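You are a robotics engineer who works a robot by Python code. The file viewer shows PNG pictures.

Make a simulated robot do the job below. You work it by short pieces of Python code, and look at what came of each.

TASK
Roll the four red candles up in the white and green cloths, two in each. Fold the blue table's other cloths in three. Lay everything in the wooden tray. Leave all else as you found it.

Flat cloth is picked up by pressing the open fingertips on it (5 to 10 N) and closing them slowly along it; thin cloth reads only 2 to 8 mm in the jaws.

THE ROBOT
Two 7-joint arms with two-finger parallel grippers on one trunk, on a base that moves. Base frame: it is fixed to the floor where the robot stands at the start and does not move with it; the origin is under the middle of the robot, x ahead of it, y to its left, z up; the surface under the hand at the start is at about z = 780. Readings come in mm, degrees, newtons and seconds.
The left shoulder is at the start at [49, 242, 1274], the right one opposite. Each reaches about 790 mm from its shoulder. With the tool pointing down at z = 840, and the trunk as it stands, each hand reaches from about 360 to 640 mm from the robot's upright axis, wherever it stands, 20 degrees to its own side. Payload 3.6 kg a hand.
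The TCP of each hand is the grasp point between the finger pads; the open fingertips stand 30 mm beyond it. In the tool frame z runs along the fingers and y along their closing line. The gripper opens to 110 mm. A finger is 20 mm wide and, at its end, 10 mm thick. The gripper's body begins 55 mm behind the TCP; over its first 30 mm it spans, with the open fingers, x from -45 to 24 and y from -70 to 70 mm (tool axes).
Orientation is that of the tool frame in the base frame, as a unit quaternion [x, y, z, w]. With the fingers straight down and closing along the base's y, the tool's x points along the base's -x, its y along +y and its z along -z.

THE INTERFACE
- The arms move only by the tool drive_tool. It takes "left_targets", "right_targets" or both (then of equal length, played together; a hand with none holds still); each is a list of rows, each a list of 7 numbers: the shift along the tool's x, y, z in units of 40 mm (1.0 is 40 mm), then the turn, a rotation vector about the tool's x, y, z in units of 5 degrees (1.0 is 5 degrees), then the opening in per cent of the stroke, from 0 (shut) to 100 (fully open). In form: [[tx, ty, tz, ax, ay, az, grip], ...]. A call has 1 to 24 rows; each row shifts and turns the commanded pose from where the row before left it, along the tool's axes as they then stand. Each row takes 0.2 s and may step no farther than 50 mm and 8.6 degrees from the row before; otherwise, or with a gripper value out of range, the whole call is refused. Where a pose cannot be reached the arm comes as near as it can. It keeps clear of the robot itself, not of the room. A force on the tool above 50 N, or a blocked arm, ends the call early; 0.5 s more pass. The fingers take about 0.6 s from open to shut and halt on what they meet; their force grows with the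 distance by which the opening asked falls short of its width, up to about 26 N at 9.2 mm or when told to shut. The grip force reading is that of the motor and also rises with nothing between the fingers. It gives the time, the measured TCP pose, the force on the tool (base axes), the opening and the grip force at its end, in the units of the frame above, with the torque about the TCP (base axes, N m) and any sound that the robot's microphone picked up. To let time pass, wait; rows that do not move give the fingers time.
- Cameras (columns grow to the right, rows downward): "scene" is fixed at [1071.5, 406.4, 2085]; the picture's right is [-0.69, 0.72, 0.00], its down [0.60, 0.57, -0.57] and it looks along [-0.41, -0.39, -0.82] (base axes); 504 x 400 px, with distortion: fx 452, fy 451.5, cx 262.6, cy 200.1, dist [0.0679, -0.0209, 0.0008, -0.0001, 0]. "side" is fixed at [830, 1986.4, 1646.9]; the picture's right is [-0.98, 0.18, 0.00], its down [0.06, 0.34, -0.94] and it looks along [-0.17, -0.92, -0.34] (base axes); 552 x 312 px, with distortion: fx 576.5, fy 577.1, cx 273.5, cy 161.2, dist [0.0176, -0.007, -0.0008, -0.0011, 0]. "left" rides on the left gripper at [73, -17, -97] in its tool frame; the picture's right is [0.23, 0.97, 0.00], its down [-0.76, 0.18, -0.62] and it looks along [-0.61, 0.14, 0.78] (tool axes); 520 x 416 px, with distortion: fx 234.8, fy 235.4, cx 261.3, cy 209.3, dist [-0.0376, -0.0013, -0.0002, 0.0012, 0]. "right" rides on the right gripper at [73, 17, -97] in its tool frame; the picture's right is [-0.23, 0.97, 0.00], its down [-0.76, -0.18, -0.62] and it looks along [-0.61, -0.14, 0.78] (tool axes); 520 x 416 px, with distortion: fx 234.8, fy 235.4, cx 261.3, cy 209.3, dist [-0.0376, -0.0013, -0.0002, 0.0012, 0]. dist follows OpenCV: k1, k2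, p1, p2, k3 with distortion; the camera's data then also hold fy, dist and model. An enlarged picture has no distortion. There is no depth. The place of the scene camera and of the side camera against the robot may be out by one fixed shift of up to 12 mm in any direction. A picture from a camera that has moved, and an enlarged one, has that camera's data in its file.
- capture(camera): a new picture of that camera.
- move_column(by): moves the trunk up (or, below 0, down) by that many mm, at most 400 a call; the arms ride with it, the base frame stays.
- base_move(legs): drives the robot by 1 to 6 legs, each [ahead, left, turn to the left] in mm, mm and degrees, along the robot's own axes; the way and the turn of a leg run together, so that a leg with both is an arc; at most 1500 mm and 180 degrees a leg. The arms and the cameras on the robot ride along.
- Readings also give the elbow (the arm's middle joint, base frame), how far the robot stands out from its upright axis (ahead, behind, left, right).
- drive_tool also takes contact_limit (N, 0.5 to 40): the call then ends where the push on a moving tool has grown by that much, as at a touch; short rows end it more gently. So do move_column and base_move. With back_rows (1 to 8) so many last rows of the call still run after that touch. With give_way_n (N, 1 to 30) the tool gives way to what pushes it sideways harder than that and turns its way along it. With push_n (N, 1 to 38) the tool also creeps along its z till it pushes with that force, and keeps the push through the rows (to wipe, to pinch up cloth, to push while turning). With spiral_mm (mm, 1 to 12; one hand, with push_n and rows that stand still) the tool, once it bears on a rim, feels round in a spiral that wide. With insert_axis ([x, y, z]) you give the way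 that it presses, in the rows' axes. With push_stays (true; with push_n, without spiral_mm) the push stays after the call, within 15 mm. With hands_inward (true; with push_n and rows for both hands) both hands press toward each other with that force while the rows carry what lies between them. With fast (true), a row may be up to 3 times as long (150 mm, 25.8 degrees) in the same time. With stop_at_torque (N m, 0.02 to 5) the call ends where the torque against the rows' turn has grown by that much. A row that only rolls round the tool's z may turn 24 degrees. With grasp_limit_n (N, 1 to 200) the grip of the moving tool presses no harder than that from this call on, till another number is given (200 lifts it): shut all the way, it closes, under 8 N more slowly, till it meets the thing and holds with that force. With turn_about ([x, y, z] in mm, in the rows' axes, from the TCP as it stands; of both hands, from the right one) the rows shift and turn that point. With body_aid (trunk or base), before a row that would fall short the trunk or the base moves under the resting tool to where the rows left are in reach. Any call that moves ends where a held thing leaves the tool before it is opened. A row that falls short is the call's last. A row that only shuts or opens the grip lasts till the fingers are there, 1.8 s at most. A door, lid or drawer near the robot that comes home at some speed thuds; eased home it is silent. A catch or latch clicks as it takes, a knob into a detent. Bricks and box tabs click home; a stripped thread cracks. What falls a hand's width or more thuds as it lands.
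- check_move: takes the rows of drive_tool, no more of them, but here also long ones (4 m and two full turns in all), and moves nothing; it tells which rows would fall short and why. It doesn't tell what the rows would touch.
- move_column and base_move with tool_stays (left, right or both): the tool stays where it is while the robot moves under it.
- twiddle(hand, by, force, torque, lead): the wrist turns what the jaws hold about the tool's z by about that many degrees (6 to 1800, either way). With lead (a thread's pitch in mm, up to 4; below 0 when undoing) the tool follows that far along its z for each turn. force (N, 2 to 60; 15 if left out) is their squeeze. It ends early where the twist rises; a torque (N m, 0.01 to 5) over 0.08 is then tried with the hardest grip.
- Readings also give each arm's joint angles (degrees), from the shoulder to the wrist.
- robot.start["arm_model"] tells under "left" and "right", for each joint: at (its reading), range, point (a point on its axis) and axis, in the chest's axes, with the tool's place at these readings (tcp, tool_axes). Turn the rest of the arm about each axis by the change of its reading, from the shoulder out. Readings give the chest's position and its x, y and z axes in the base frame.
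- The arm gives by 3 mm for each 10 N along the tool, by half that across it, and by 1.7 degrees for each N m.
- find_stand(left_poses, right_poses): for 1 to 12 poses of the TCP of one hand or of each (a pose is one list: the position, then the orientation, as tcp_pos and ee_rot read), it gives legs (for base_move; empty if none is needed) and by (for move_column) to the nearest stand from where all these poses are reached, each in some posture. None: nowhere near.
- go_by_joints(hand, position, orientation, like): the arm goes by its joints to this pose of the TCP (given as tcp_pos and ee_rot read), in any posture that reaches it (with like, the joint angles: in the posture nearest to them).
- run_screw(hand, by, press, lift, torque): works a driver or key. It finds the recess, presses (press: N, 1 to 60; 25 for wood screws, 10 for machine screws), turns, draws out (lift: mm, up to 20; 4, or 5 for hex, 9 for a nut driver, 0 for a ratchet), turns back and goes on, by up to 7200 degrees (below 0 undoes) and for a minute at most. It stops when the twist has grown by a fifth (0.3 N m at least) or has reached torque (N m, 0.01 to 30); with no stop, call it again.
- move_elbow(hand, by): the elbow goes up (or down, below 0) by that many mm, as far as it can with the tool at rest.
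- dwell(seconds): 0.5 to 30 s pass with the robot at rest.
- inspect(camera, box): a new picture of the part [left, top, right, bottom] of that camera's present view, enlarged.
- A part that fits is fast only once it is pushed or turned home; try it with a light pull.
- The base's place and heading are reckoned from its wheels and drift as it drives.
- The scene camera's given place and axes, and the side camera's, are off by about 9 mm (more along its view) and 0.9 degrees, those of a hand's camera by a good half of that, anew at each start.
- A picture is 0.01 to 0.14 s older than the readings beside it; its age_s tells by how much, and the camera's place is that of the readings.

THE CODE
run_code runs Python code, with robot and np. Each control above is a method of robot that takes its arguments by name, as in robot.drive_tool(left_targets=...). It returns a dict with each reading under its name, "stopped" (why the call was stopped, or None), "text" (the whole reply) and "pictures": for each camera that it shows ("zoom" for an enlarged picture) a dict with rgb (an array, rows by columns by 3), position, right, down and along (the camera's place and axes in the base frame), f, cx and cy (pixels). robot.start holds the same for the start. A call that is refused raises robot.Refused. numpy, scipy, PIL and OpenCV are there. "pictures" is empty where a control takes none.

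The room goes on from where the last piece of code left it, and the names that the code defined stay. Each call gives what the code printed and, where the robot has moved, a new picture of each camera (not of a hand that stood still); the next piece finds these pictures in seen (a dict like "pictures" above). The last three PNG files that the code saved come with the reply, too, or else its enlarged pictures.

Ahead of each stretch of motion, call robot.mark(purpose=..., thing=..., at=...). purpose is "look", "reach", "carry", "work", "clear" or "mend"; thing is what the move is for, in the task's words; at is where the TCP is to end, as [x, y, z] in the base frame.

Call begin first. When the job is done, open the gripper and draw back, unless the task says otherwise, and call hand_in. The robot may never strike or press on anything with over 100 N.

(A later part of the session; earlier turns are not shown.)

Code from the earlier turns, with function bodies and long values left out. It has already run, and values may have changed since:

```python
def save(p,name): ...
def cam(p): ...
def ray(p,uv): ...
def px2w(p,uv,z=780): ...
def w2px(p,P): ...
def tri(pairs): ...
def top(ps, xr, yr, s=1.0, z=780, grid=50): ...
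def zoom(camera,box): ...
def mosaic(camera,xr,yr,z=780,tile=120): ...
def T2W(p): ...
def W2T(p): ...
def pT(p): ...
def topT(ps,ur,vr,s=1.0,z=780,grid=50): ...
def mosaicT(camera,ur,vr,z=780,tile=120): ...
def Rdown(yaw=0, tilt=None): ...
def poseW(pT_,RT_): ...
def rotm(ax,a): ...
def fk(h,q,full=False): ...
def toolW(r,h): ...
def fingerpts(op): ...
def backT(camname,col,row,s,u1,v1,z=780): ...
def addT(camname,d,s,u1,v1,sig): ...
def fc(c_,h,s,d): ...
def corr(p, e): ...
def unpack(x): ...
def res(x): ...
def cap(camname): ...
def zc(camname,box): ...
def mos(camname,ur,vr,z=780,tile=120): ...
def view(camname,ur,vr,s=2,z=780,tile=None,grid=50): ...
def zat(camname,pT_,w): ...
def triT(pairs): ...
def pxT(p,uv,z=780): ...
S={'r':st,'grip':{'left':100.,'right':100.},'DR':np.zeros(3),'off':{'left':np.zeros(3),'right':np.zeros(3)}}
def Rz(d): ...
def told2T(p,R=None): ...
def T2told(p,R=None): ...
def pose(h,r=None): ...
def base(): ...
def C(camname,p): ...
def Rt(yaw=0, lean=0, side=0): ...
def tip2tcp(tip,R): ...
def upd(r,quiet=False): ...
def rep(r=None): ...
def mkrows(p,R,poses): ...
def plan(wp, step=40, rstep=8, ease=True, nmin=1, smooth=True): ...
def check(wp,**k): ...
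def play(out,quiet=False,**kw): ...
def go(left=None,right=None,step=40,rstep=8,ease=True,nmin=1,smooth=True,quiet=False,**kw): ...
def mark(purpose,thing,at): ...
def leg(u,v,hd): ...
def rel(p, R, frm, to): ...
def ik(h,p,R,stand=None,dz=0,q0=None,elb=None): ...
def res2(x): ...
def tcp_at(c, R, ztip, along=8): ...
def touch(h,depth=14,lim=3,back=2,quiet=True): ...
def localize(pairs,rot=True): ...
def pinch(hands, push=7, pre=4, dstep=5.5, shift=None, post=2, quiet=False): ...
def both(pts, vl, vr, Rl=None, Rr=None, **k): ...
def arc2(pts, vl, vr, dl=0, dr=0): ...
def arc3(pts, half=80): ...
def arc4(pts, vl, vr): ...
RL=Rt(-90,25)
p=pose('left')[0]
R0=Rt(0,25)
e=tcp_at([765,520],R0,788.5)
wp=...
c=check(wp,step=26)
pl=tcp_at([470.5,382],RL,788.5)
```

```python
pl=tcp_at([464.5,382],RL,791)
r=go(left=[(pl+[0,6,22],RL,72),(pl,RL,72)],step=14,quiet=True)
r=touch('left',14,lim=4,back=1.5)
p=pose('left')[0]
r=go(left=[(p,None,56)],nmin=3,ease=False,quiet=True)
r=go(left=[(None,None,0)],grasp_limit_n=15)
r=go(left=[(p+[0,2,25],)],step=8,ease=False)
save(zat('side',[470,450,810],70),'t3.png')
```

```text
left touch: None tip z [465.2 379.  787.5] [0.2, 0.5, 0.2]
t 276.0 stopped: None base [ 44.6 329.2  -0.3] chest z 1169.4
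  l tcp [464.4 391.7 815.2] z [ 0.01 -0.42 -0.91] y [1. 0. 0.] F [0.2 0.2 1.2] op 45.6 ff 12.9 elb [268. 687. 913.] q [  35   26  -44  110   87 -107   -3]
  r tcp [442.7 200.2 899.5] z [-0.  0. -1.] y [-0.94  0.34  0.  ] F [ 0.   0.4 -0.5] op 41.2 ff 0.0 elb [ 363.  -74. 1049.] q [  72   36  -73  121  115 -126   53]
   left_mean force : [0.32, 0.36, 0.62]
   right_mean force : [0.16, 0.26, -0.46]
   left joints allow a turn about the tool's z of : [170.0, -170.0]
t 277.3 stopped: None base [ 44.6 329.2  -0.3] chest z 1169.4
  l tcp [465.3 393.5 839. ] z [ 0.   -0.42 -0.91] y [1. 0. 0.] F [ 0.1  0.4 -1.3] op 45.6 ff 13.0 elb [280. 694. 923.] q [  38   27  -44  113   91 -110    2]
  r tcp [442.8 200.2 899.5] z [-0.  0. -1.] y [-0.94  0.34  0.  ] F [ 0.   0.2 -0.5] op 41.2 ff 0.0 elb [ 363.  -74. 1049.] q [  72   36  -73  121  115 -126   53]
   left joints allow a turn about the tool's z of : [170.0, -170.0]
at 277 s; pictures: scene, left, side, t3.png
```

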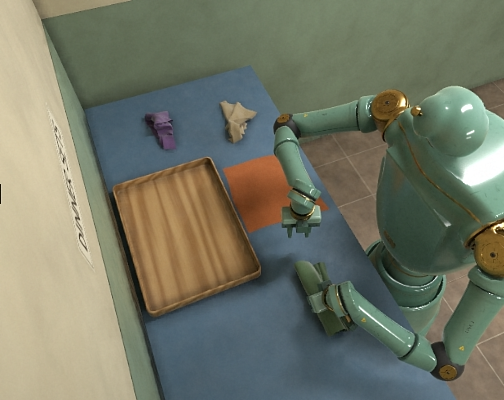

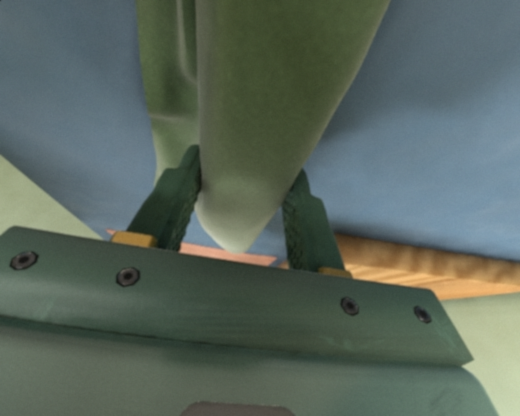

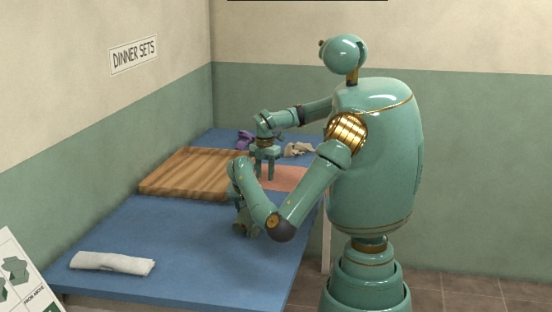

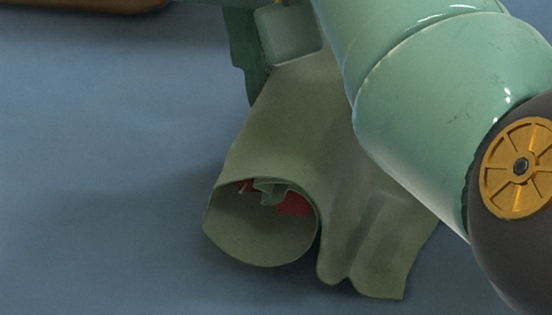

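```python
p=pose('left')[0];R0=Rt(0,25)
e=tcp_at([765,515],R0,788.5)
wp={'left':[(p+[0,6,48],None),([580,500,900],Rt(-55,25)),([705,610,895],Rt(-8,25)),(e+[0,92,58],R0),(e+[0,50,24],R0),(e+[0,14,11],R0),(e+[0,0,8],R0)]}
c=check(wp,step=24)
if 'every row' in c['text']:
    mark('carry','green roll',e)
    r=go(**wp,step=24)
    if not r['stopped']:
        r=touch('left',14,lim=3,back=0)
    save(zat('side',[760,520,800],110),'t2.png')
```

```text
24 rows: every row is in reach
t 282.7 stopped: None base [ 44.6 329.2  -0.3] chest z 1169.2
  l tcp [756.  514.4 822.9] z [ 0.42 -0.   -0.91] y [0.01 1.   0.  ] F [-0.1  0.3 -1.2] op 45.6 ff 13.2 elb [ 393.  601. 1006.] q [ 64   9 -38  46  49 -80  44]
  r tcp [443.  200.3 899.4] z [-0.  0. -1.] y [-0.94  0.34  0.  ] F [ 0.5  0.2 -0.4] op 41.2 ff 0.1 elb [ 363.  -74. 1049.] q [  72   36  -73  121  115 -126   54]
   left joints allow a turn about the tool's z of : [220.0, -170.0]
left touch: stopped in row 6 (left hand): the force on the tool changed by as much as was asked; the commanded pose now lies on the row's line, as far along as the tool got tip z [768.  514.5 785. ] [0.0, -0.1, 0.2]
at 285 s; pictures: scene, left, side, t2.png
```

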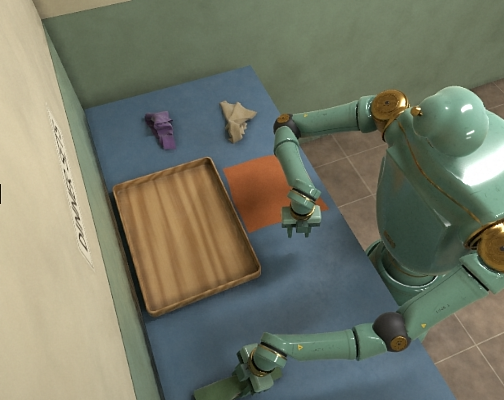

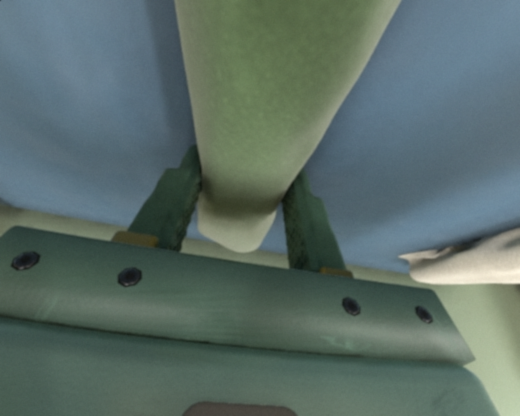

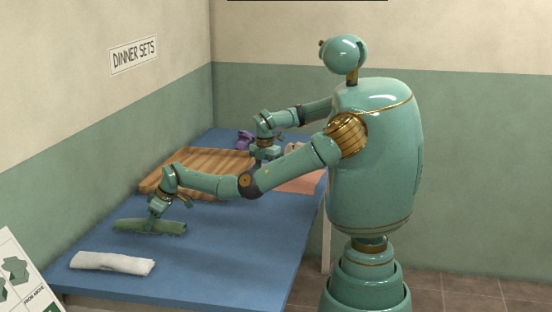

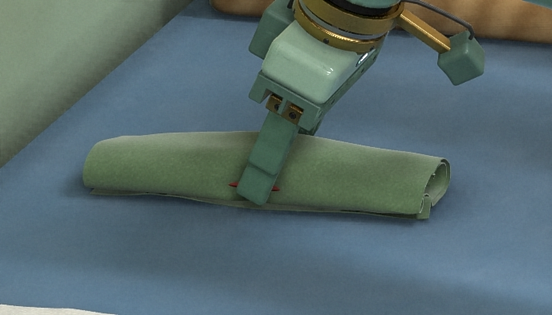

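```python
p=pose('left')[0]
B=(-15,-45,0)
RL=Rt(-88);RR_=Rt(92)
hl=rel([302,68,885],RL,B,base());hr=rel([294,-153,885],RR_,B,base())
mark('clear','green roll',hl[0])
r=go(left=[(p,None,68)],nmin=3,ease=False,quiet=True,grasp_limit_n=200)
wp={'left':[(p+[-18,0,45],None,68),([580,490,915],Rt(-35,15),45),(*hl,28)],'right':[([440,202,899],Rt(72),41),([400,212,892],Rt(82),34),(*hr,28)]}
c=check(wp)
if 'every row' in c['text']:
    r=go(**wp,quiet=True)
    save(zat('side',[760,520,800],100),'t2.png')
    mark('reach','orange cloth',[302,68,885])
    r=upd(robot.base_move(legs=[leg(-15,-38,0)]))
    a=view('left',(230,620),(-240,160),s=1.8,z=781);b=view('right',(230,620),(-240,160),s=1.8,z=781)
    save(np.hstack([a,b]),'t1.png')
```

```text
14 rows: every row is in reach
t 292.2 stopped: None base [ -8.4 -40.7  -0.2] chest z 1169.2
  l tcp [305.1  71.3 885.2] z [ 0. -0. -1.] y [1.   0.04 0.  ] F [-0.3  0.3 -0.1] op 29.5 ff 0.0 elb [272. 354. 986.] q [  56   34  -69  136  115 -141   57]
  r tcp [ 296.5 -149.3  885. ] z [ 0.01  0.   -1.  ] y [-1.   -0.03 -0.01] F [ 0.3  0.1 -0.3] op 28.2 ff 0.0 elb [ 302. -434. 1027.] q [  68   34  -80  136  112 -128   51]
at 292 s; pictures: scene, right, left, side, t2.png, t1.png
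```

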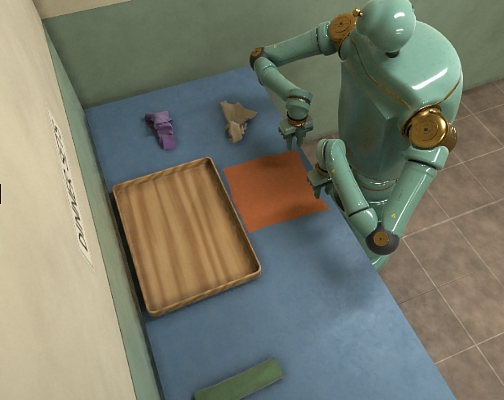

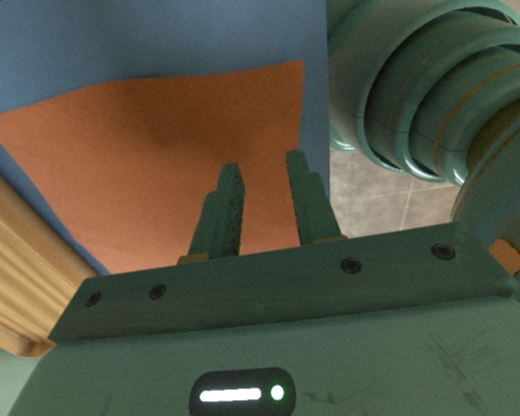

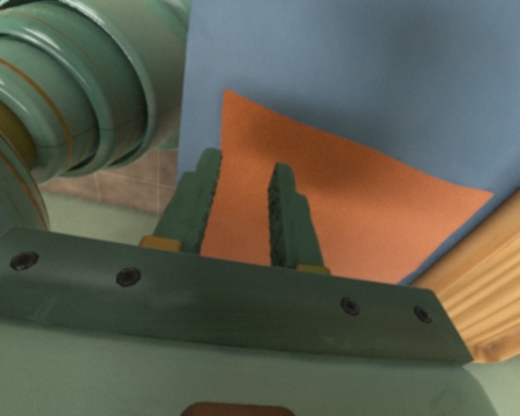

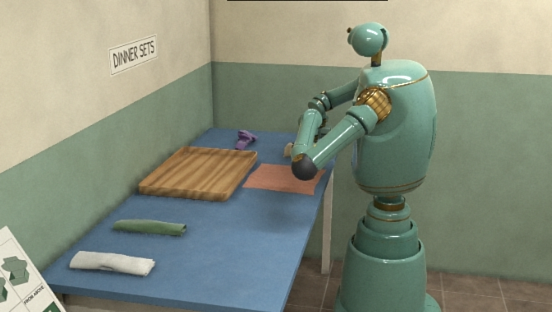

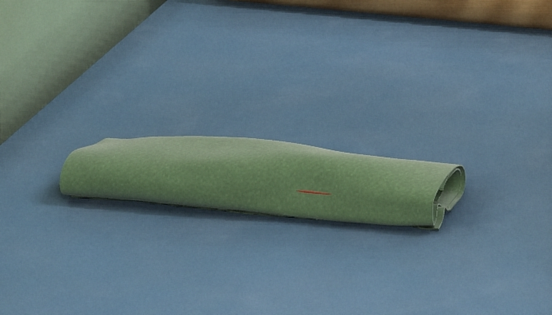

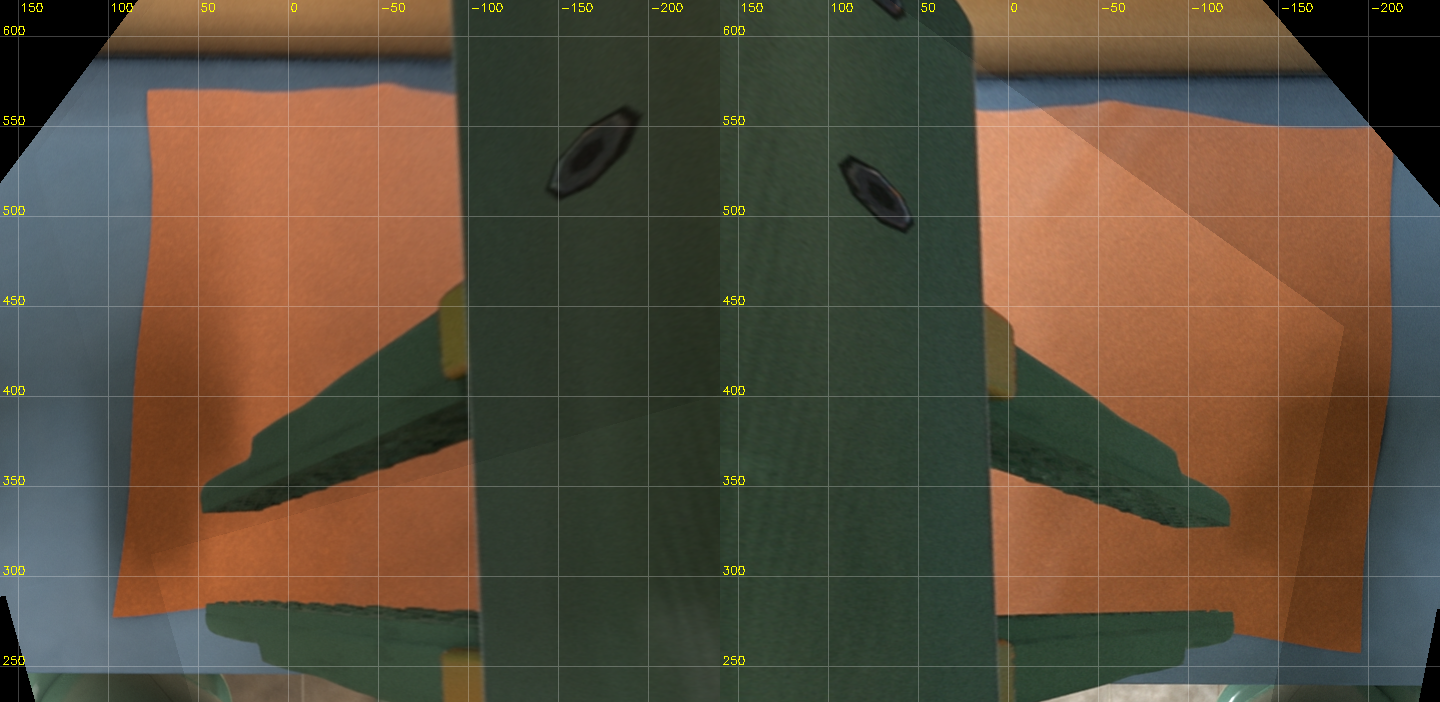

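```python
S['DR'][:2]+=[2,9];S['off']['right'][0]+=9
mark('reach','orange cloth',[295,-153,822])
r=go(left=[([302.5,68,850],Rt(-87),28),([302.5,68,824],)],right=[([295,-153,850],Rt(84),28),([295,-153,824],)],step=22)
a=view('left',(240,400),(-40,140),s=3.5,z=781,grid=20);b=view('right',(240,400),(-230,-50),s=3.5,z=781,grid=20)
save(np.hstack([a,b]),'t1.png')
```

```text
t 293.5 stopped: None base [ -6.4 -31.7  -0.2] chest z 1169.1
  l tcp [302.9  68.2 823.7] z [-0.  0. -1.] y [ 1.    0.05 -0.  ] F [-0.2  0.4  0. ] op 29.5 ff 0.0 elb [230. 347. 935.] q [  42   31  -66  130   98 -140   47]
  r tcp [ 295.1 -153.4  823.9] z [ 0.  0. -1.] y [-0.99  0.1  -0.  ] F [ 0.5  0.1 -0.7] op 28.2 ff 0.1 elb [ 264. -441.  987.] q [  56   38  -81  134   95 -123   49]
   left joints allow a turn about the tool's z of : [220.0, -120.0]
   right joints allow a turn about the tool's z of : [120.0, -220.0]
at 294 s; pictures: scene, right, left, side, t1.png
```

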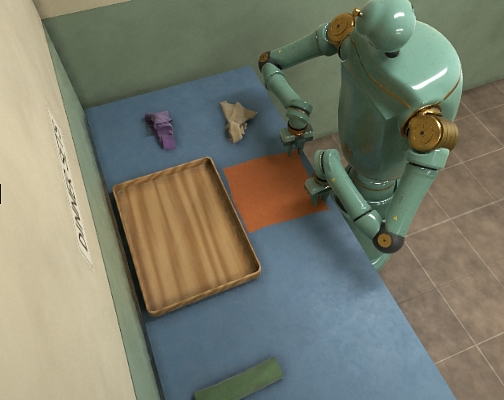

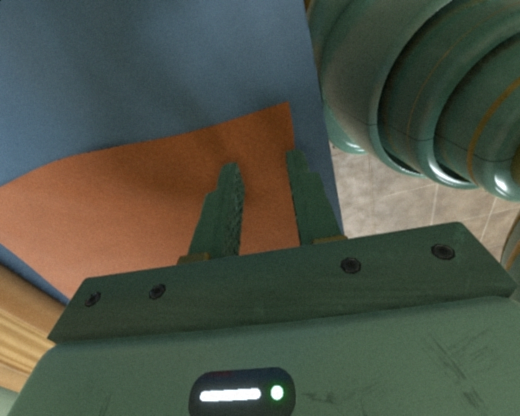

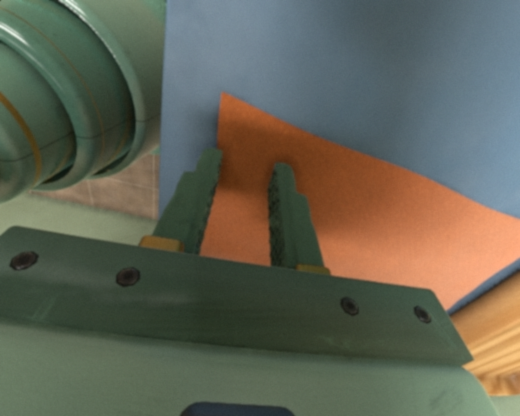

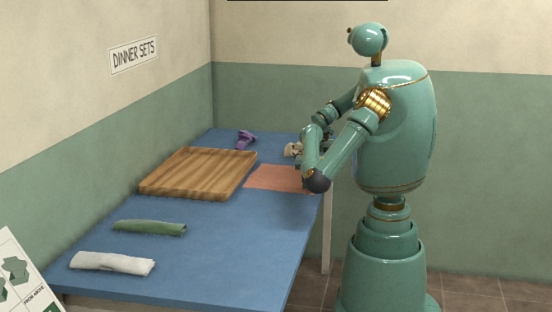

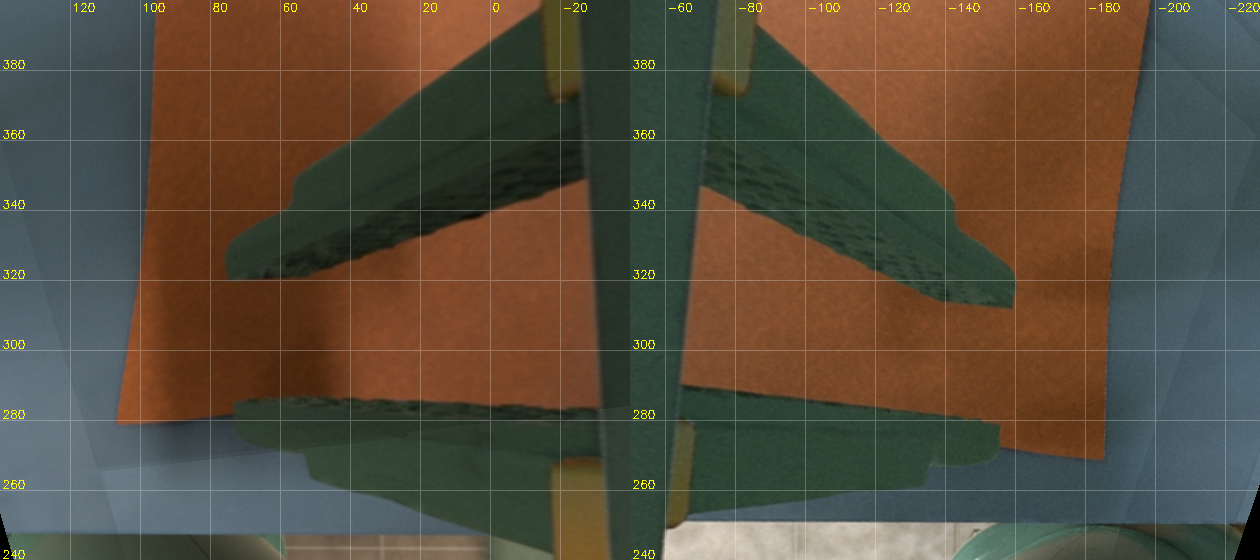

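```python
r=go(left=[([303,68,816],)],right=[([295,-153,816],)],quiet=True,step=8)
r=pinch(['left','right'],pre=5,dstep=4.8,shift={'left':4,'right':-4})
save(view('scene',(240,620),(-240,140),s=2.2,z=781,grid=20),'t1.png')
save(np.hstack([zc('left',[150,70,370,246])['rgb'],zc('right',[150,70,370,246])['rgb']]),'t2.png')
```

```text
t 297.7 stopped: None base [ -6.4 -31.7  -0.2] chest z 1169.1
  l tcp [306.1  67.6 813.8] z [-0.01 -0.   -1.  ] y [ 1.    0.05 -0.01] F [-1.2 -1.1  6.6] op 1.4 ff 25.2 elb [223. 345. 929.] q [  40   30  -65  128   95 -138   43]
  r tcp [ 297.7 -152.6  810.4] z [-0.    0.01 -1.  ] y [-0.99  0.1   0.  ] F [-0.2  2.7  5.6] op 6.8 ff 13.3 elb [ 258. -440.  980.] q [  54   37  -81  132   92 -121   46]
   left_mean force : [-1.65, -0.89, 6.53]
   right_mean force : [0.09, 2.3, 7.58]
   left joints allow a turn about the tool's z of : [220.0, -130.0]
   right joints allow a turn about the tool's z of : [120.0, -220.0]
at 298 s; pictures: scene, right, left, side, t1.png, t2.png
```

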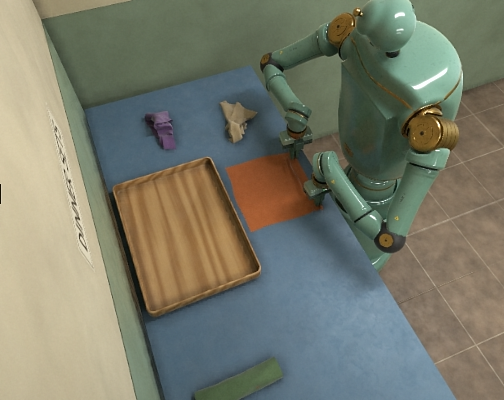

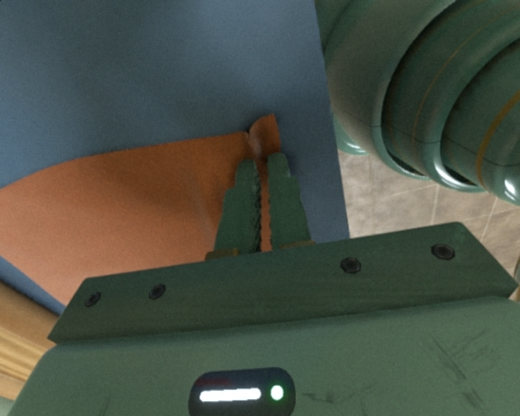

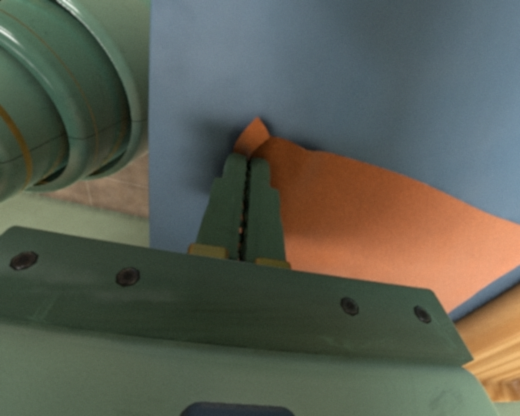

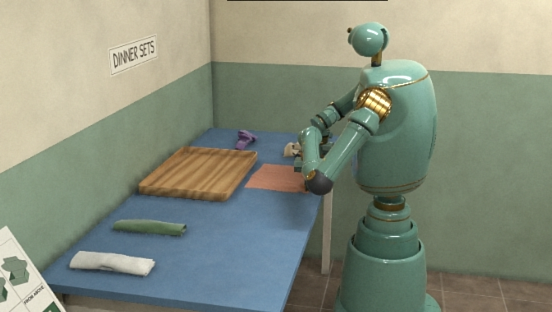

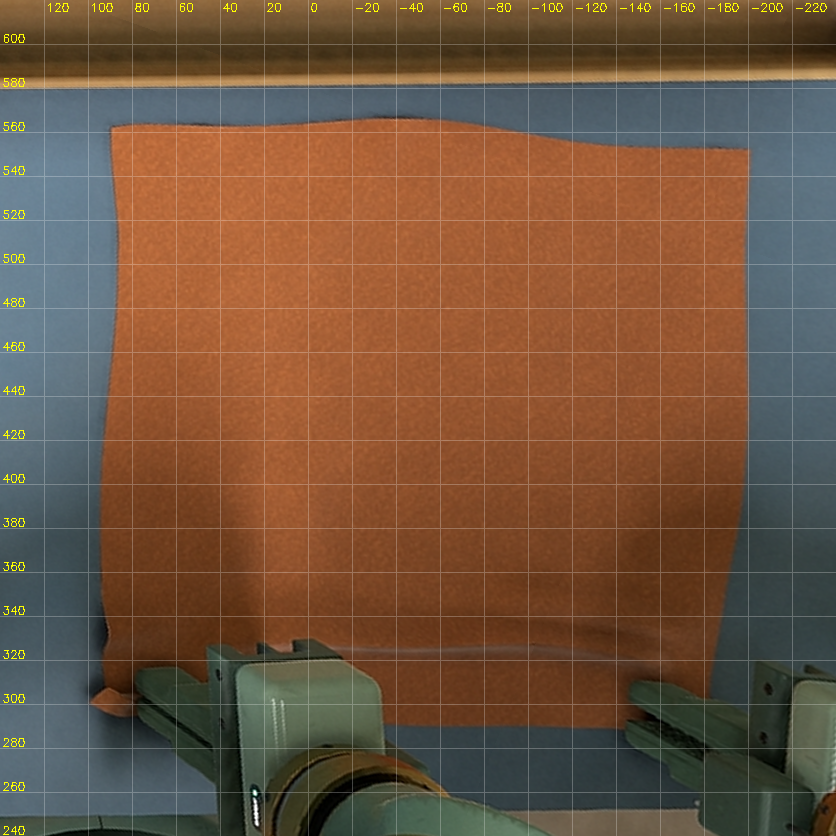

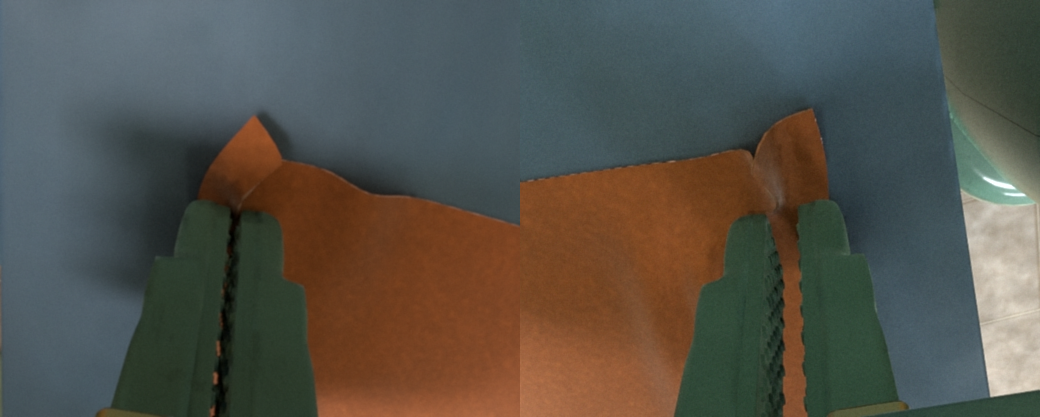

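```python
def arc5(pts,yaw=0):
    # (u left, v left, u right, v right, z of the tips, tilt[, opening])
    L=[];Rr=[]
    for p in pts:
        a=Rt(-90+yaw,0,-p[5]);b=Rt(90+yaw,0,p[5]);o=p[6] if len(p)>6 else None
        L.append((tip2tcp([p[0],p[1],p[4]],a),a,o));Rr.append((tip2tcp([p[2],p[3],p[4]],b),b,o))
    return {'left':L,'right':Rr}
def run(wp,purpose=None,thing=None,**k):
    kk={a:k[a] for a in('step','rstep','ease','nmin','smooth') if a in k}
    out=plan(wp,**kk);n=len(next(iter(out.values())))
    idx=np.unique(np.linspace(0,n-1,min(n,24)).round().astype(int))
    c=robot.check_move(**{h+'_targets':mkrows(*pose(h),[o[i] for i in idx]) for h,o in out.items()})
    if 'every row' not in c['text']: raise RuntimeError('%d rows: '%n+c['text'])
    if purpose: mark(purpose,thing,wp[sorted(wp)[-1]][-1][0] if wp[sorted(wp)[-1]][-1][0] is not None else pose(sorted(wp)[-1])[0])
    r=go(**wp,**k)
    if r['stopped']: raise RuntimeError(r['stopped'])
    return r
r=run(arc5([(315,67,307,-153,812,0),(343,64.5,336,-155.5,834,-8),(380,62,373,-158,830,-18),(408,60,401,-160,808,-25),(417,59,410,-161,795,-25)],-2),'work','orange cloth',step=14)
save(view('scene',(300,600),(-240,140),s=2.2,z=784,grid=20),'t1.png')
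save(np.hstack([zc('left',[130,40,390,248])['rgb'],zc('right',[130,40,390,248])['rgb']]),'t2.png')
a=view('left',(320,500),(-40,140),s=3,z=784,grid=20);b=view('right',(320,500),(-230,-50),s=3,z=784,grid=20)
save(np.hstack([a,b]),'t3.png')
```

```text
t 299.5 stopped: stopped in row 8 (right hand): the held thing left the tool; the commanded pose is now the measured one base [ -6.4 -31.7  -0.2] chest z 1169.0
  l tcp [359.7  63.9 861.5] z [-0.19  0.01 -0.98] y [ 0.98 -0.03 -0.19] F [0.1 0.2 0. ] op 1.4 ff 25.8 elb [287. 332. 977.] q [  56   28  -64  115  121 -141   40]
  r tcp [ 353.7 -156.8  860.9] z [-0.19  0.   -0.98] y [-0.98  0.04  0.19] F [ 0.2  0.2 -0.2] op 0.0 ff 20.7 elb [ 299. -434. 1027.] q [  67   36  -76  120  118 -123   35]
   left joints allow a turn about the tool's z of : [220.0, -150.0]
   right joints allow a turn about the tool's z of : [150.0, -230.0]
   stopped in row 8 (right hand) : the held thing left the tool; the commanded pose is now the measured one
Traceback (most recent call last):
  File "code77", line 19, in <module>
    r=run(arc5([(315,67,307,-153,812,0),(343,64.5,336,-155.5,834,-8),(380,62,373,-158,830,-18),(408,60,401,-160,808,-25),(417,59,410,-161,795,-25)],-2),'work','orange cloth',step=14)
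  File "code77", line 17, in run
    if r['stopped']: raise RuntimeError(r['stopped'])
                     ^^^^^^^^^^^^^^^^^^^^^^^^^^^^^^^^
RuntimeError: stopped in row 8 (right hand): the held thing left the tool; the commanded pose is now the measured one
at 299 s; pictures: scene, right, left, side
```

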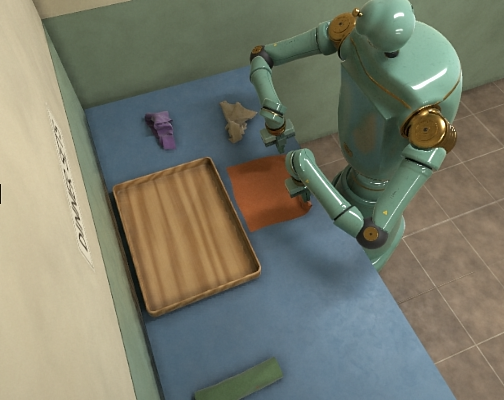

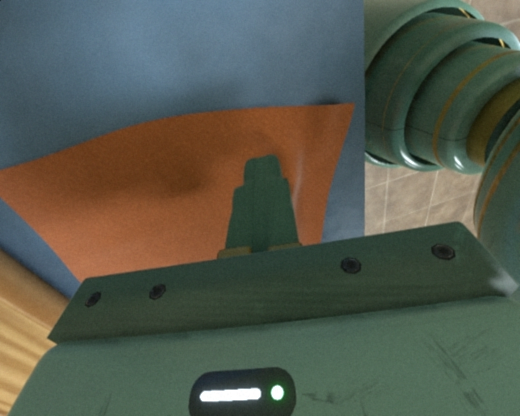

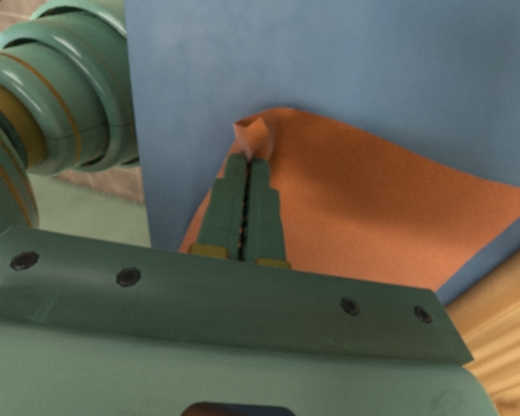

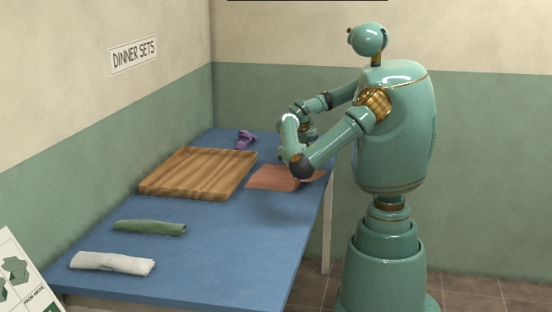

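```python
wp=arc5([(322,66,315,-153,818,-3),(308,67,303,-152,797,0)],-2)
wp['right']=[(a,b,33) for a,b,c in wp['right']];wp['left'][-1]=(wp['left'][-1][0]-[0,0,7],wp['left'][-1][1],None)
r=run(wp,'mend','orange cloth',step=14)
a=view('left',(240,400),(-40,140),s=3.5,z=781,grid=20);b=view('right',(240,400),(-230,-50),s=3.5,z=781,grid=20)
save(np.hstack([a,b]),'t1.png')
save(view('scene',(240,620),(-240,140),s=2.2,z=781,grid=20),'t2.png')
```

```text
t 301.3 stopped: None base [ -6.4 -31.7  -0.2] chest z 1169.7
  l tcp [307.7  67.2 820.7] z [-0. -0. -1.] y [ 1.   -0.03 -0.  ] F [0.  0.4 0.3] op 1.4 ff 26.0 elb [227. 343. 931.] q [  41   30  -65  128   98 -140   40]
  r tcp [ 302.6 -152.1  827.4] z [-0. -0. -1.] y [-1.    0.04  0.  ] F [ 0.2  0.4 -0.2] op 33.0 ff 0.1 elb [ 272. -439.  996.] q [  59   37  -82  133   97 -122   45]
   left joints allow a turn about the tool's z of : [220.0, -130.0]
   right joints allow a turn about the tool's z of : [120.0, -220.0]
at 301 s; pictures: scene, right, left, side, t1.png, t2.png
```

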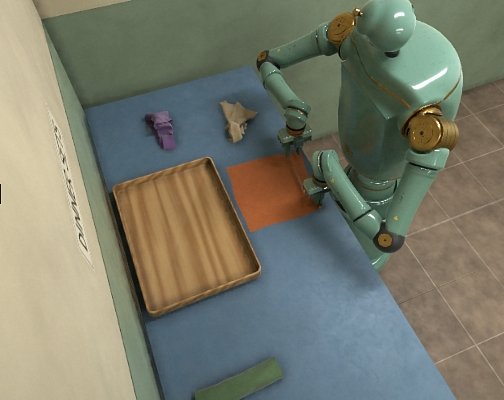

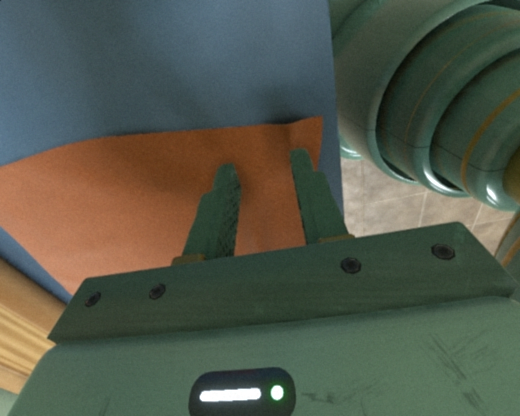

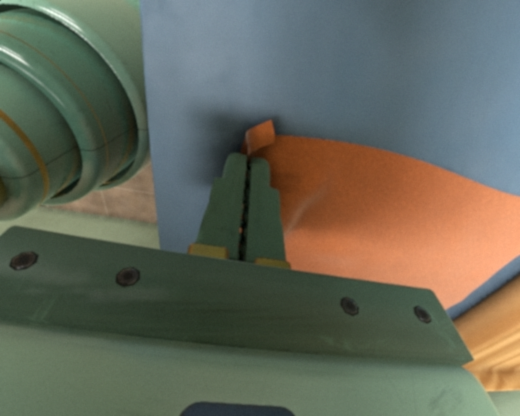

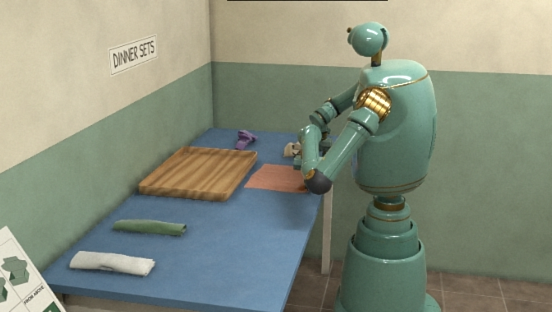

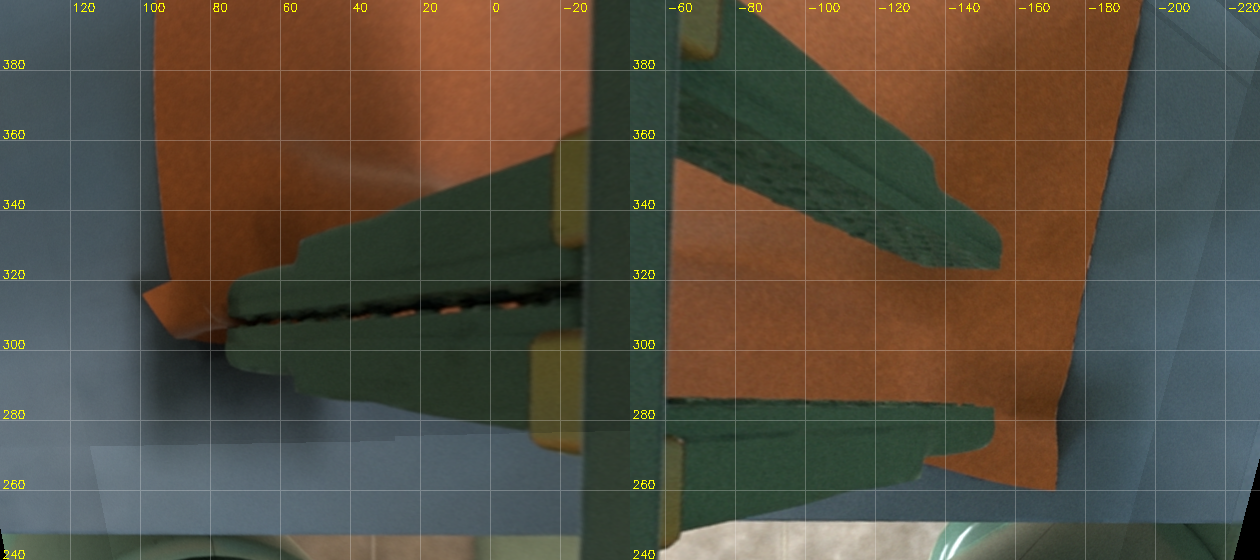

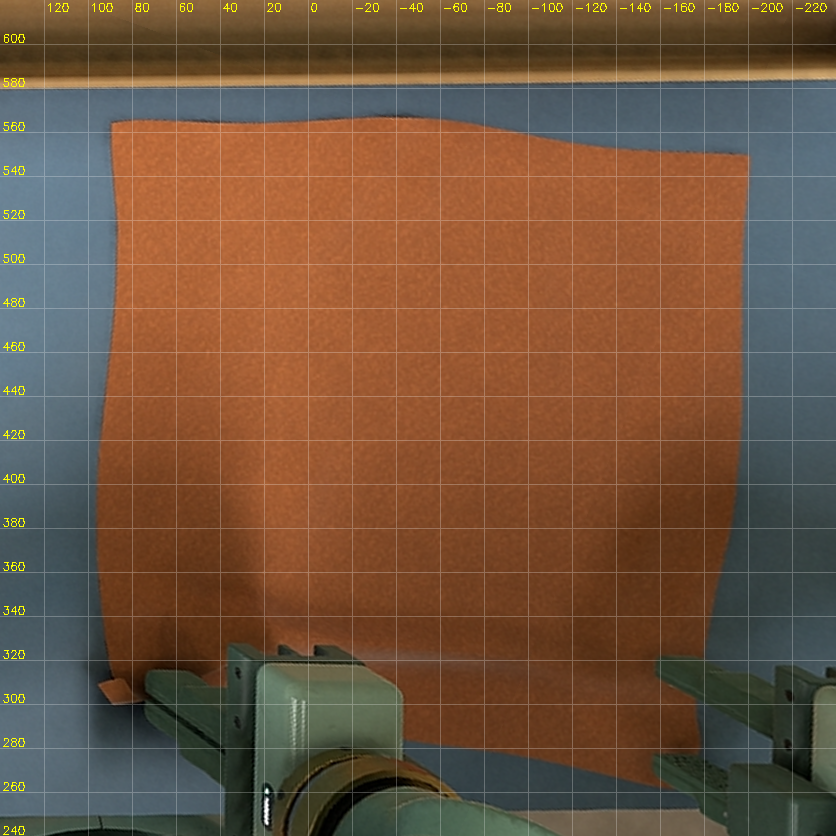

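```python
r=go(right=[([292,-143,824],Rt(83),33),([292,-143,816],)],quiet=True,step=8)
r=pinch(['right'],pre=5,dstep=4.8,shift={'right':-8},post=3)
p=pose('right')[0]
r=go(right=[(p+[0,0,10],)],step=4,ease=False)
save(view('scene',(240,620),(-240,140),s=2.2,z=781,grid=20),'t1.png')
save(zc('right',[150,70,370,246]),'t2.png')
```

```text
t 306.0 stopped: None base [ -6.4 -31.7  -0.2] chest z 1169.7
  l tcp [307.7  67.4 820.3] z [-0. -0. -1.] y [ 1.   -0.03 -0.  ] F [0.2 0.4 0.3] op 1.4 ff 25.6 elb [226. 344. 931.] q [  41   30  -65  128   97 -140   40]
  r tcp [ 299.6 -143.4  810.4] z [ 0.  0. -1.] y [-0.99  0.12 -0.  ] F [-1.4  0.5  6.4] op 2.1 ff 10.5 elb [ 268. -431.  985.] q [  56   36  -83  130   92 -120   48]
   left_mean force : [0.37, 0.22, 0.33]
   right_mean force : [-1.13, 1.05, 6.72]
   right joints allow a turn about the tool's z of : [120.0, -220.0]
t 306.9 stopped: None base [ -6.4 -31.7  -0.2] chest z 1169.7
  l tcp [308.1  67.4 820.3] z [-0. -0. -1.] y [ 1.   -0.03 -0.  ] F [0.2 0.4 0.4] op 1.4 ff 26.1 elb [227. 343. 931.] q [  41   30  -65  128   98 -140   40]
  r tcp [ 299.7 -143.2  818.2] z [ 0. -0. -1.] y [-0.99  0.12 -0.  ] F [ 0.2  0.2 -0.4] op 2.1 ff 10.5 elb [ 273. -431.  990.] q [  58   36  -83  132   94 -121   50]
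   right joints allow a turn about the tool's z of : [120.0, -220.0]
at 307 s; pictures: scene, right, side, t1.png, t2.png
```

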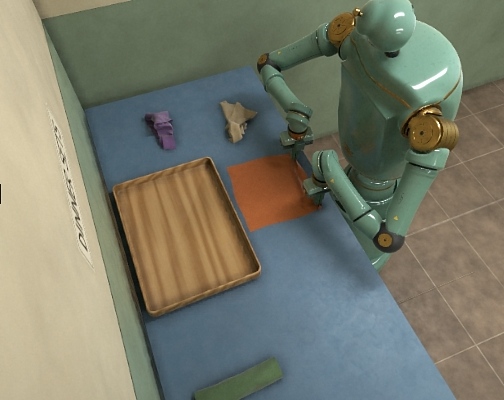

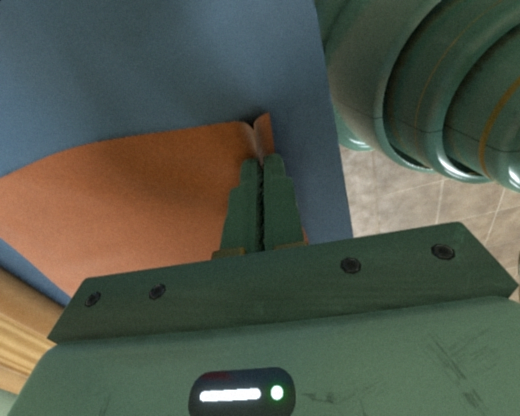

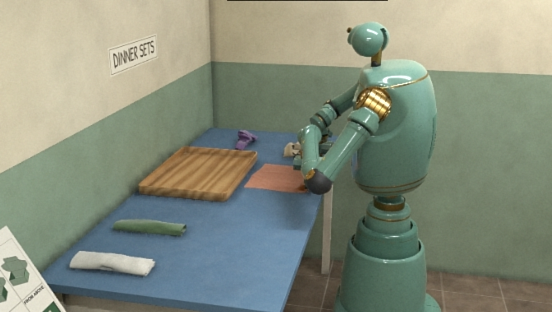

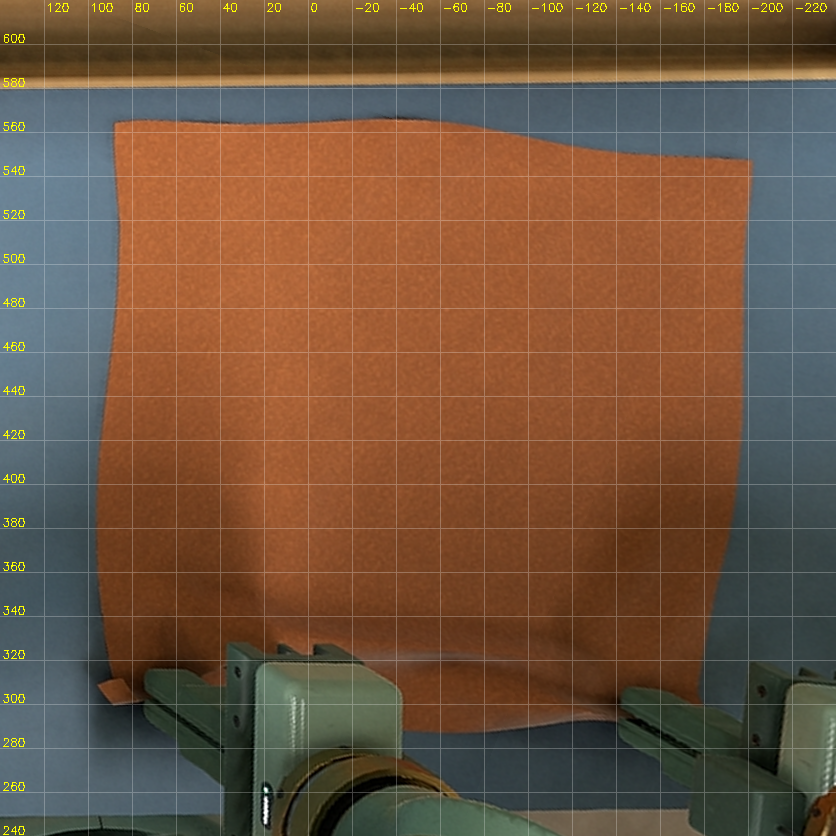

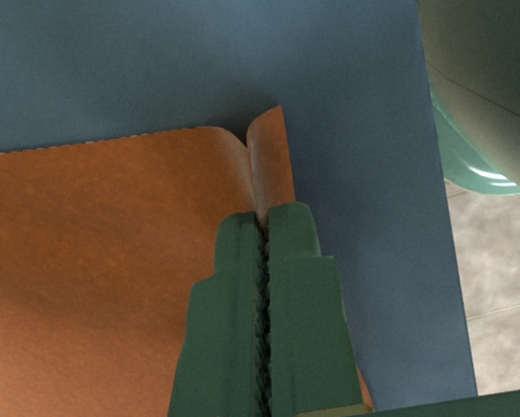

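```python
r=run(arc5([(317,66,308,-146,813,0),(346,64,335,-151,834,-8),(385,62,368,-155,830,-18),(414,60,395,-158,808,-25),(423,60,403,-158,795,-25)],-3),'work','orange cloth',step=14)
save(view('scene',(300,600),(-240,140),s=2.2,z=784,grid=20),'t1.png')
save(np.hstack([zc('left',[130,40,390,248])['rgb'],zc('right',[130,40,390,248])['rgb']]),'t2.png')
a=view('left',(320,500),(-40,140),s=3,z=784,grid=20);b=view('right',(320,500),(-230,-50),s=3,z=784,grid=20)
save(np.hstack([a,b]),'t3.png')
```

```text
t 310.0 stopped: None base [ -6.4 -31.7  -0.2] chest z 1169.7
  l tcp [434.8  58.9 822.6] z [-0.42  0.02 -0.91] y [ 0.9  -0.05 -0.42] F [ 0.3  0.  -0.2] op 1.4 ff 26.1 elb [317. 277. 987.] q [  61   17  -64   80  127 -142   19]
  r tcp [ 415.6 -159.6  822. ] z [-0.42  0.03 -0.91] y [-0.91  0.05  0.42] F [ 0.4  0.5 -0.2] op 2.1 ff 10.5 elb [ 314. -397. 1017.] q [  66   28  -74   90  128 -125   17]
   left joints allow a turn about the tool's z of : [200.0, -200.0]
   right joints allow a turn about the tool's z of : [200.0, -210.0]
at 310 s; pictures: scene, right, left, side, t1.png, t2.png, t3.png
```

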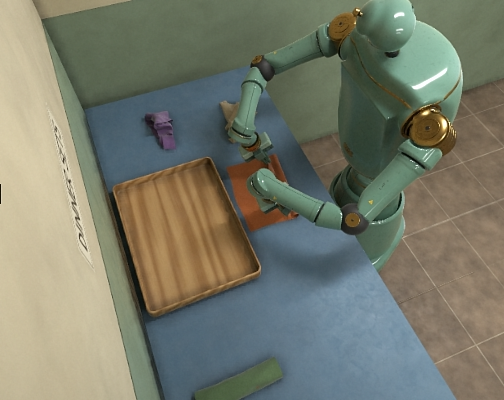

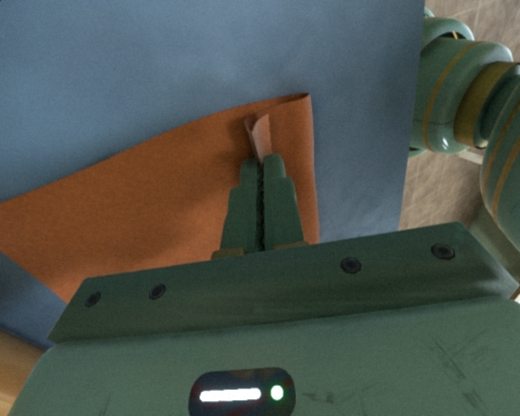

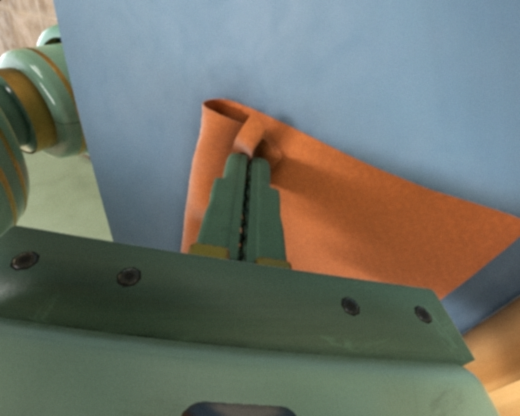

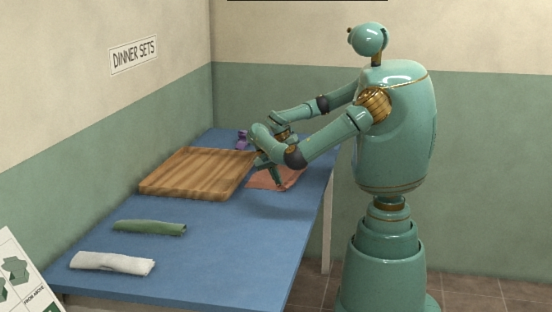

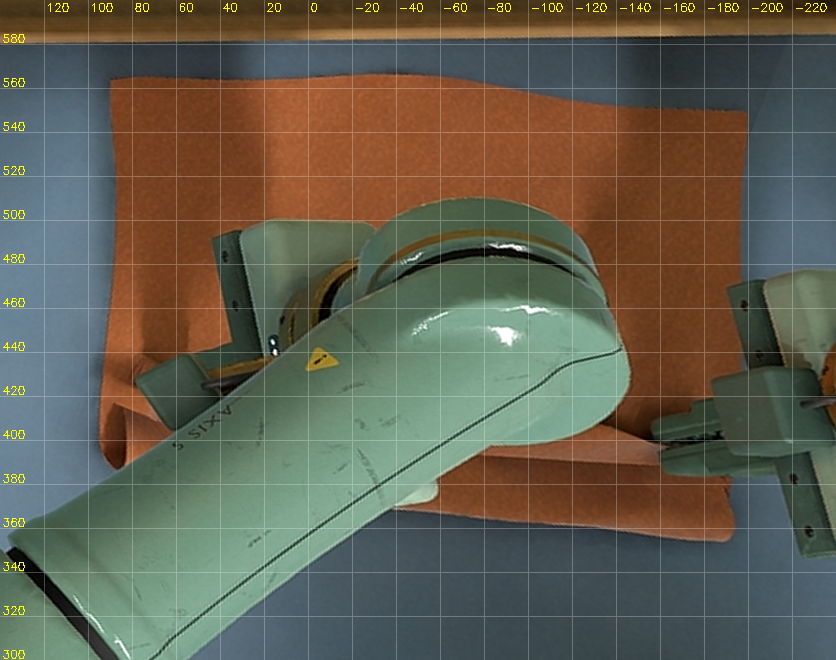

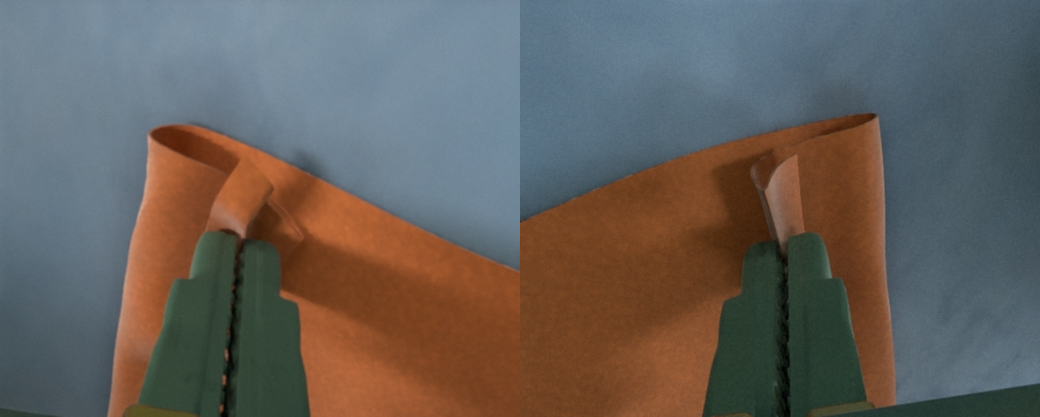

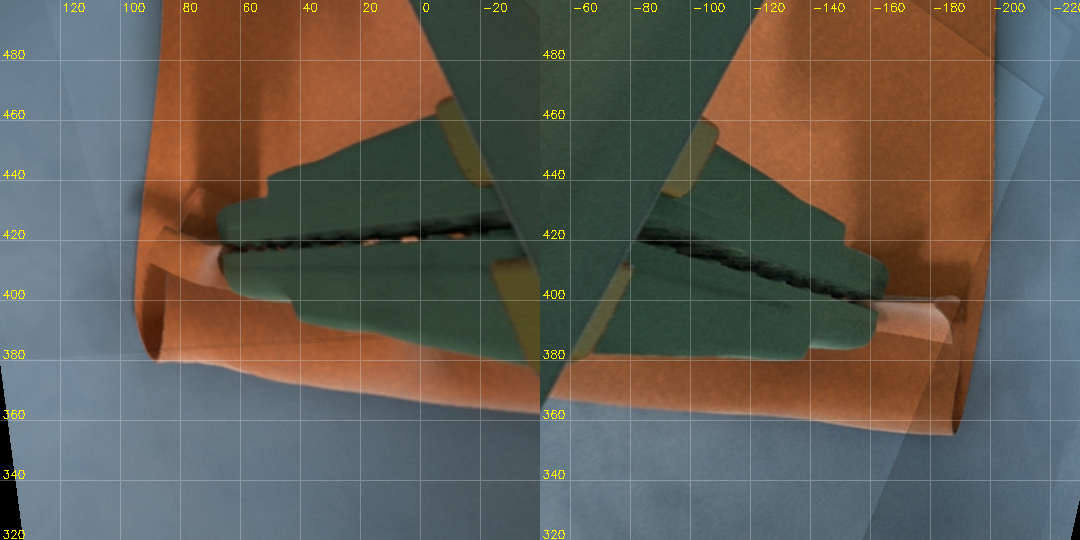

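```python
r=run(arc5([(420,60,403,-158,790,-20)],-3),step=6,quiet=True)
r=run(arc5([(426,60,409,-158,791,-18,14)],-3),nmin=3,ease=False,quiet=True)
r=run(arc5([(440,60,423,-158,788,-6,14),(458,59,441,-159,788,0,14),(480,58,465,-160,806,0,22)],-3),'work','orange cloth',step=10,quiet=True)
r=run(arc5([(520,56,508,-163,815,0,33),(539,55,525,-165,800,0,33)],-3),'reach','orange cloth',step=22)
a=view('left',(340,600),(-60,140),s=2.8,z=782,grid=20);b=view('right',(340,600),(-240,-40),s=2.8,z=782,grid=20)
save(np.hstack([a,b]),'t1.png')
save(view('scene',(300,600),(-240,140),s=2.2,z=784,grid=20),'t2.png')
```

```text
t 315.4 stopped: None base [ -6.4 -31.7  -0.2] chest z 1169.3
  l tcp [538.9  54.6 829.6] z [-0.  0. -1.] y [ 1.   -0.06 -0.  ] F [-0.3  0.2  0.2] op 33.0 ff 0.2 elb [315. 246. 975.] q [  58   11  -50   75   87 -128   -4]
  r tcp [ 525.2 -165.3  830.1] z [-0. -0. -1.] y [-1.    0.05  0.  ] F [ 0.2  0.1 -0.4] op 32.5 ff 0.0 elb [ 322. -379. 1014.] q [  66   24  -66   85   98 -117    5]
   left joints allow a turn about the tool's z of : [160.0, -200.0]
   right joints allow a turn about the tool's z of : [170.0, -170.0]
at 315 s; pictures: scene, right, left, side, t1.png, t2.png
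```

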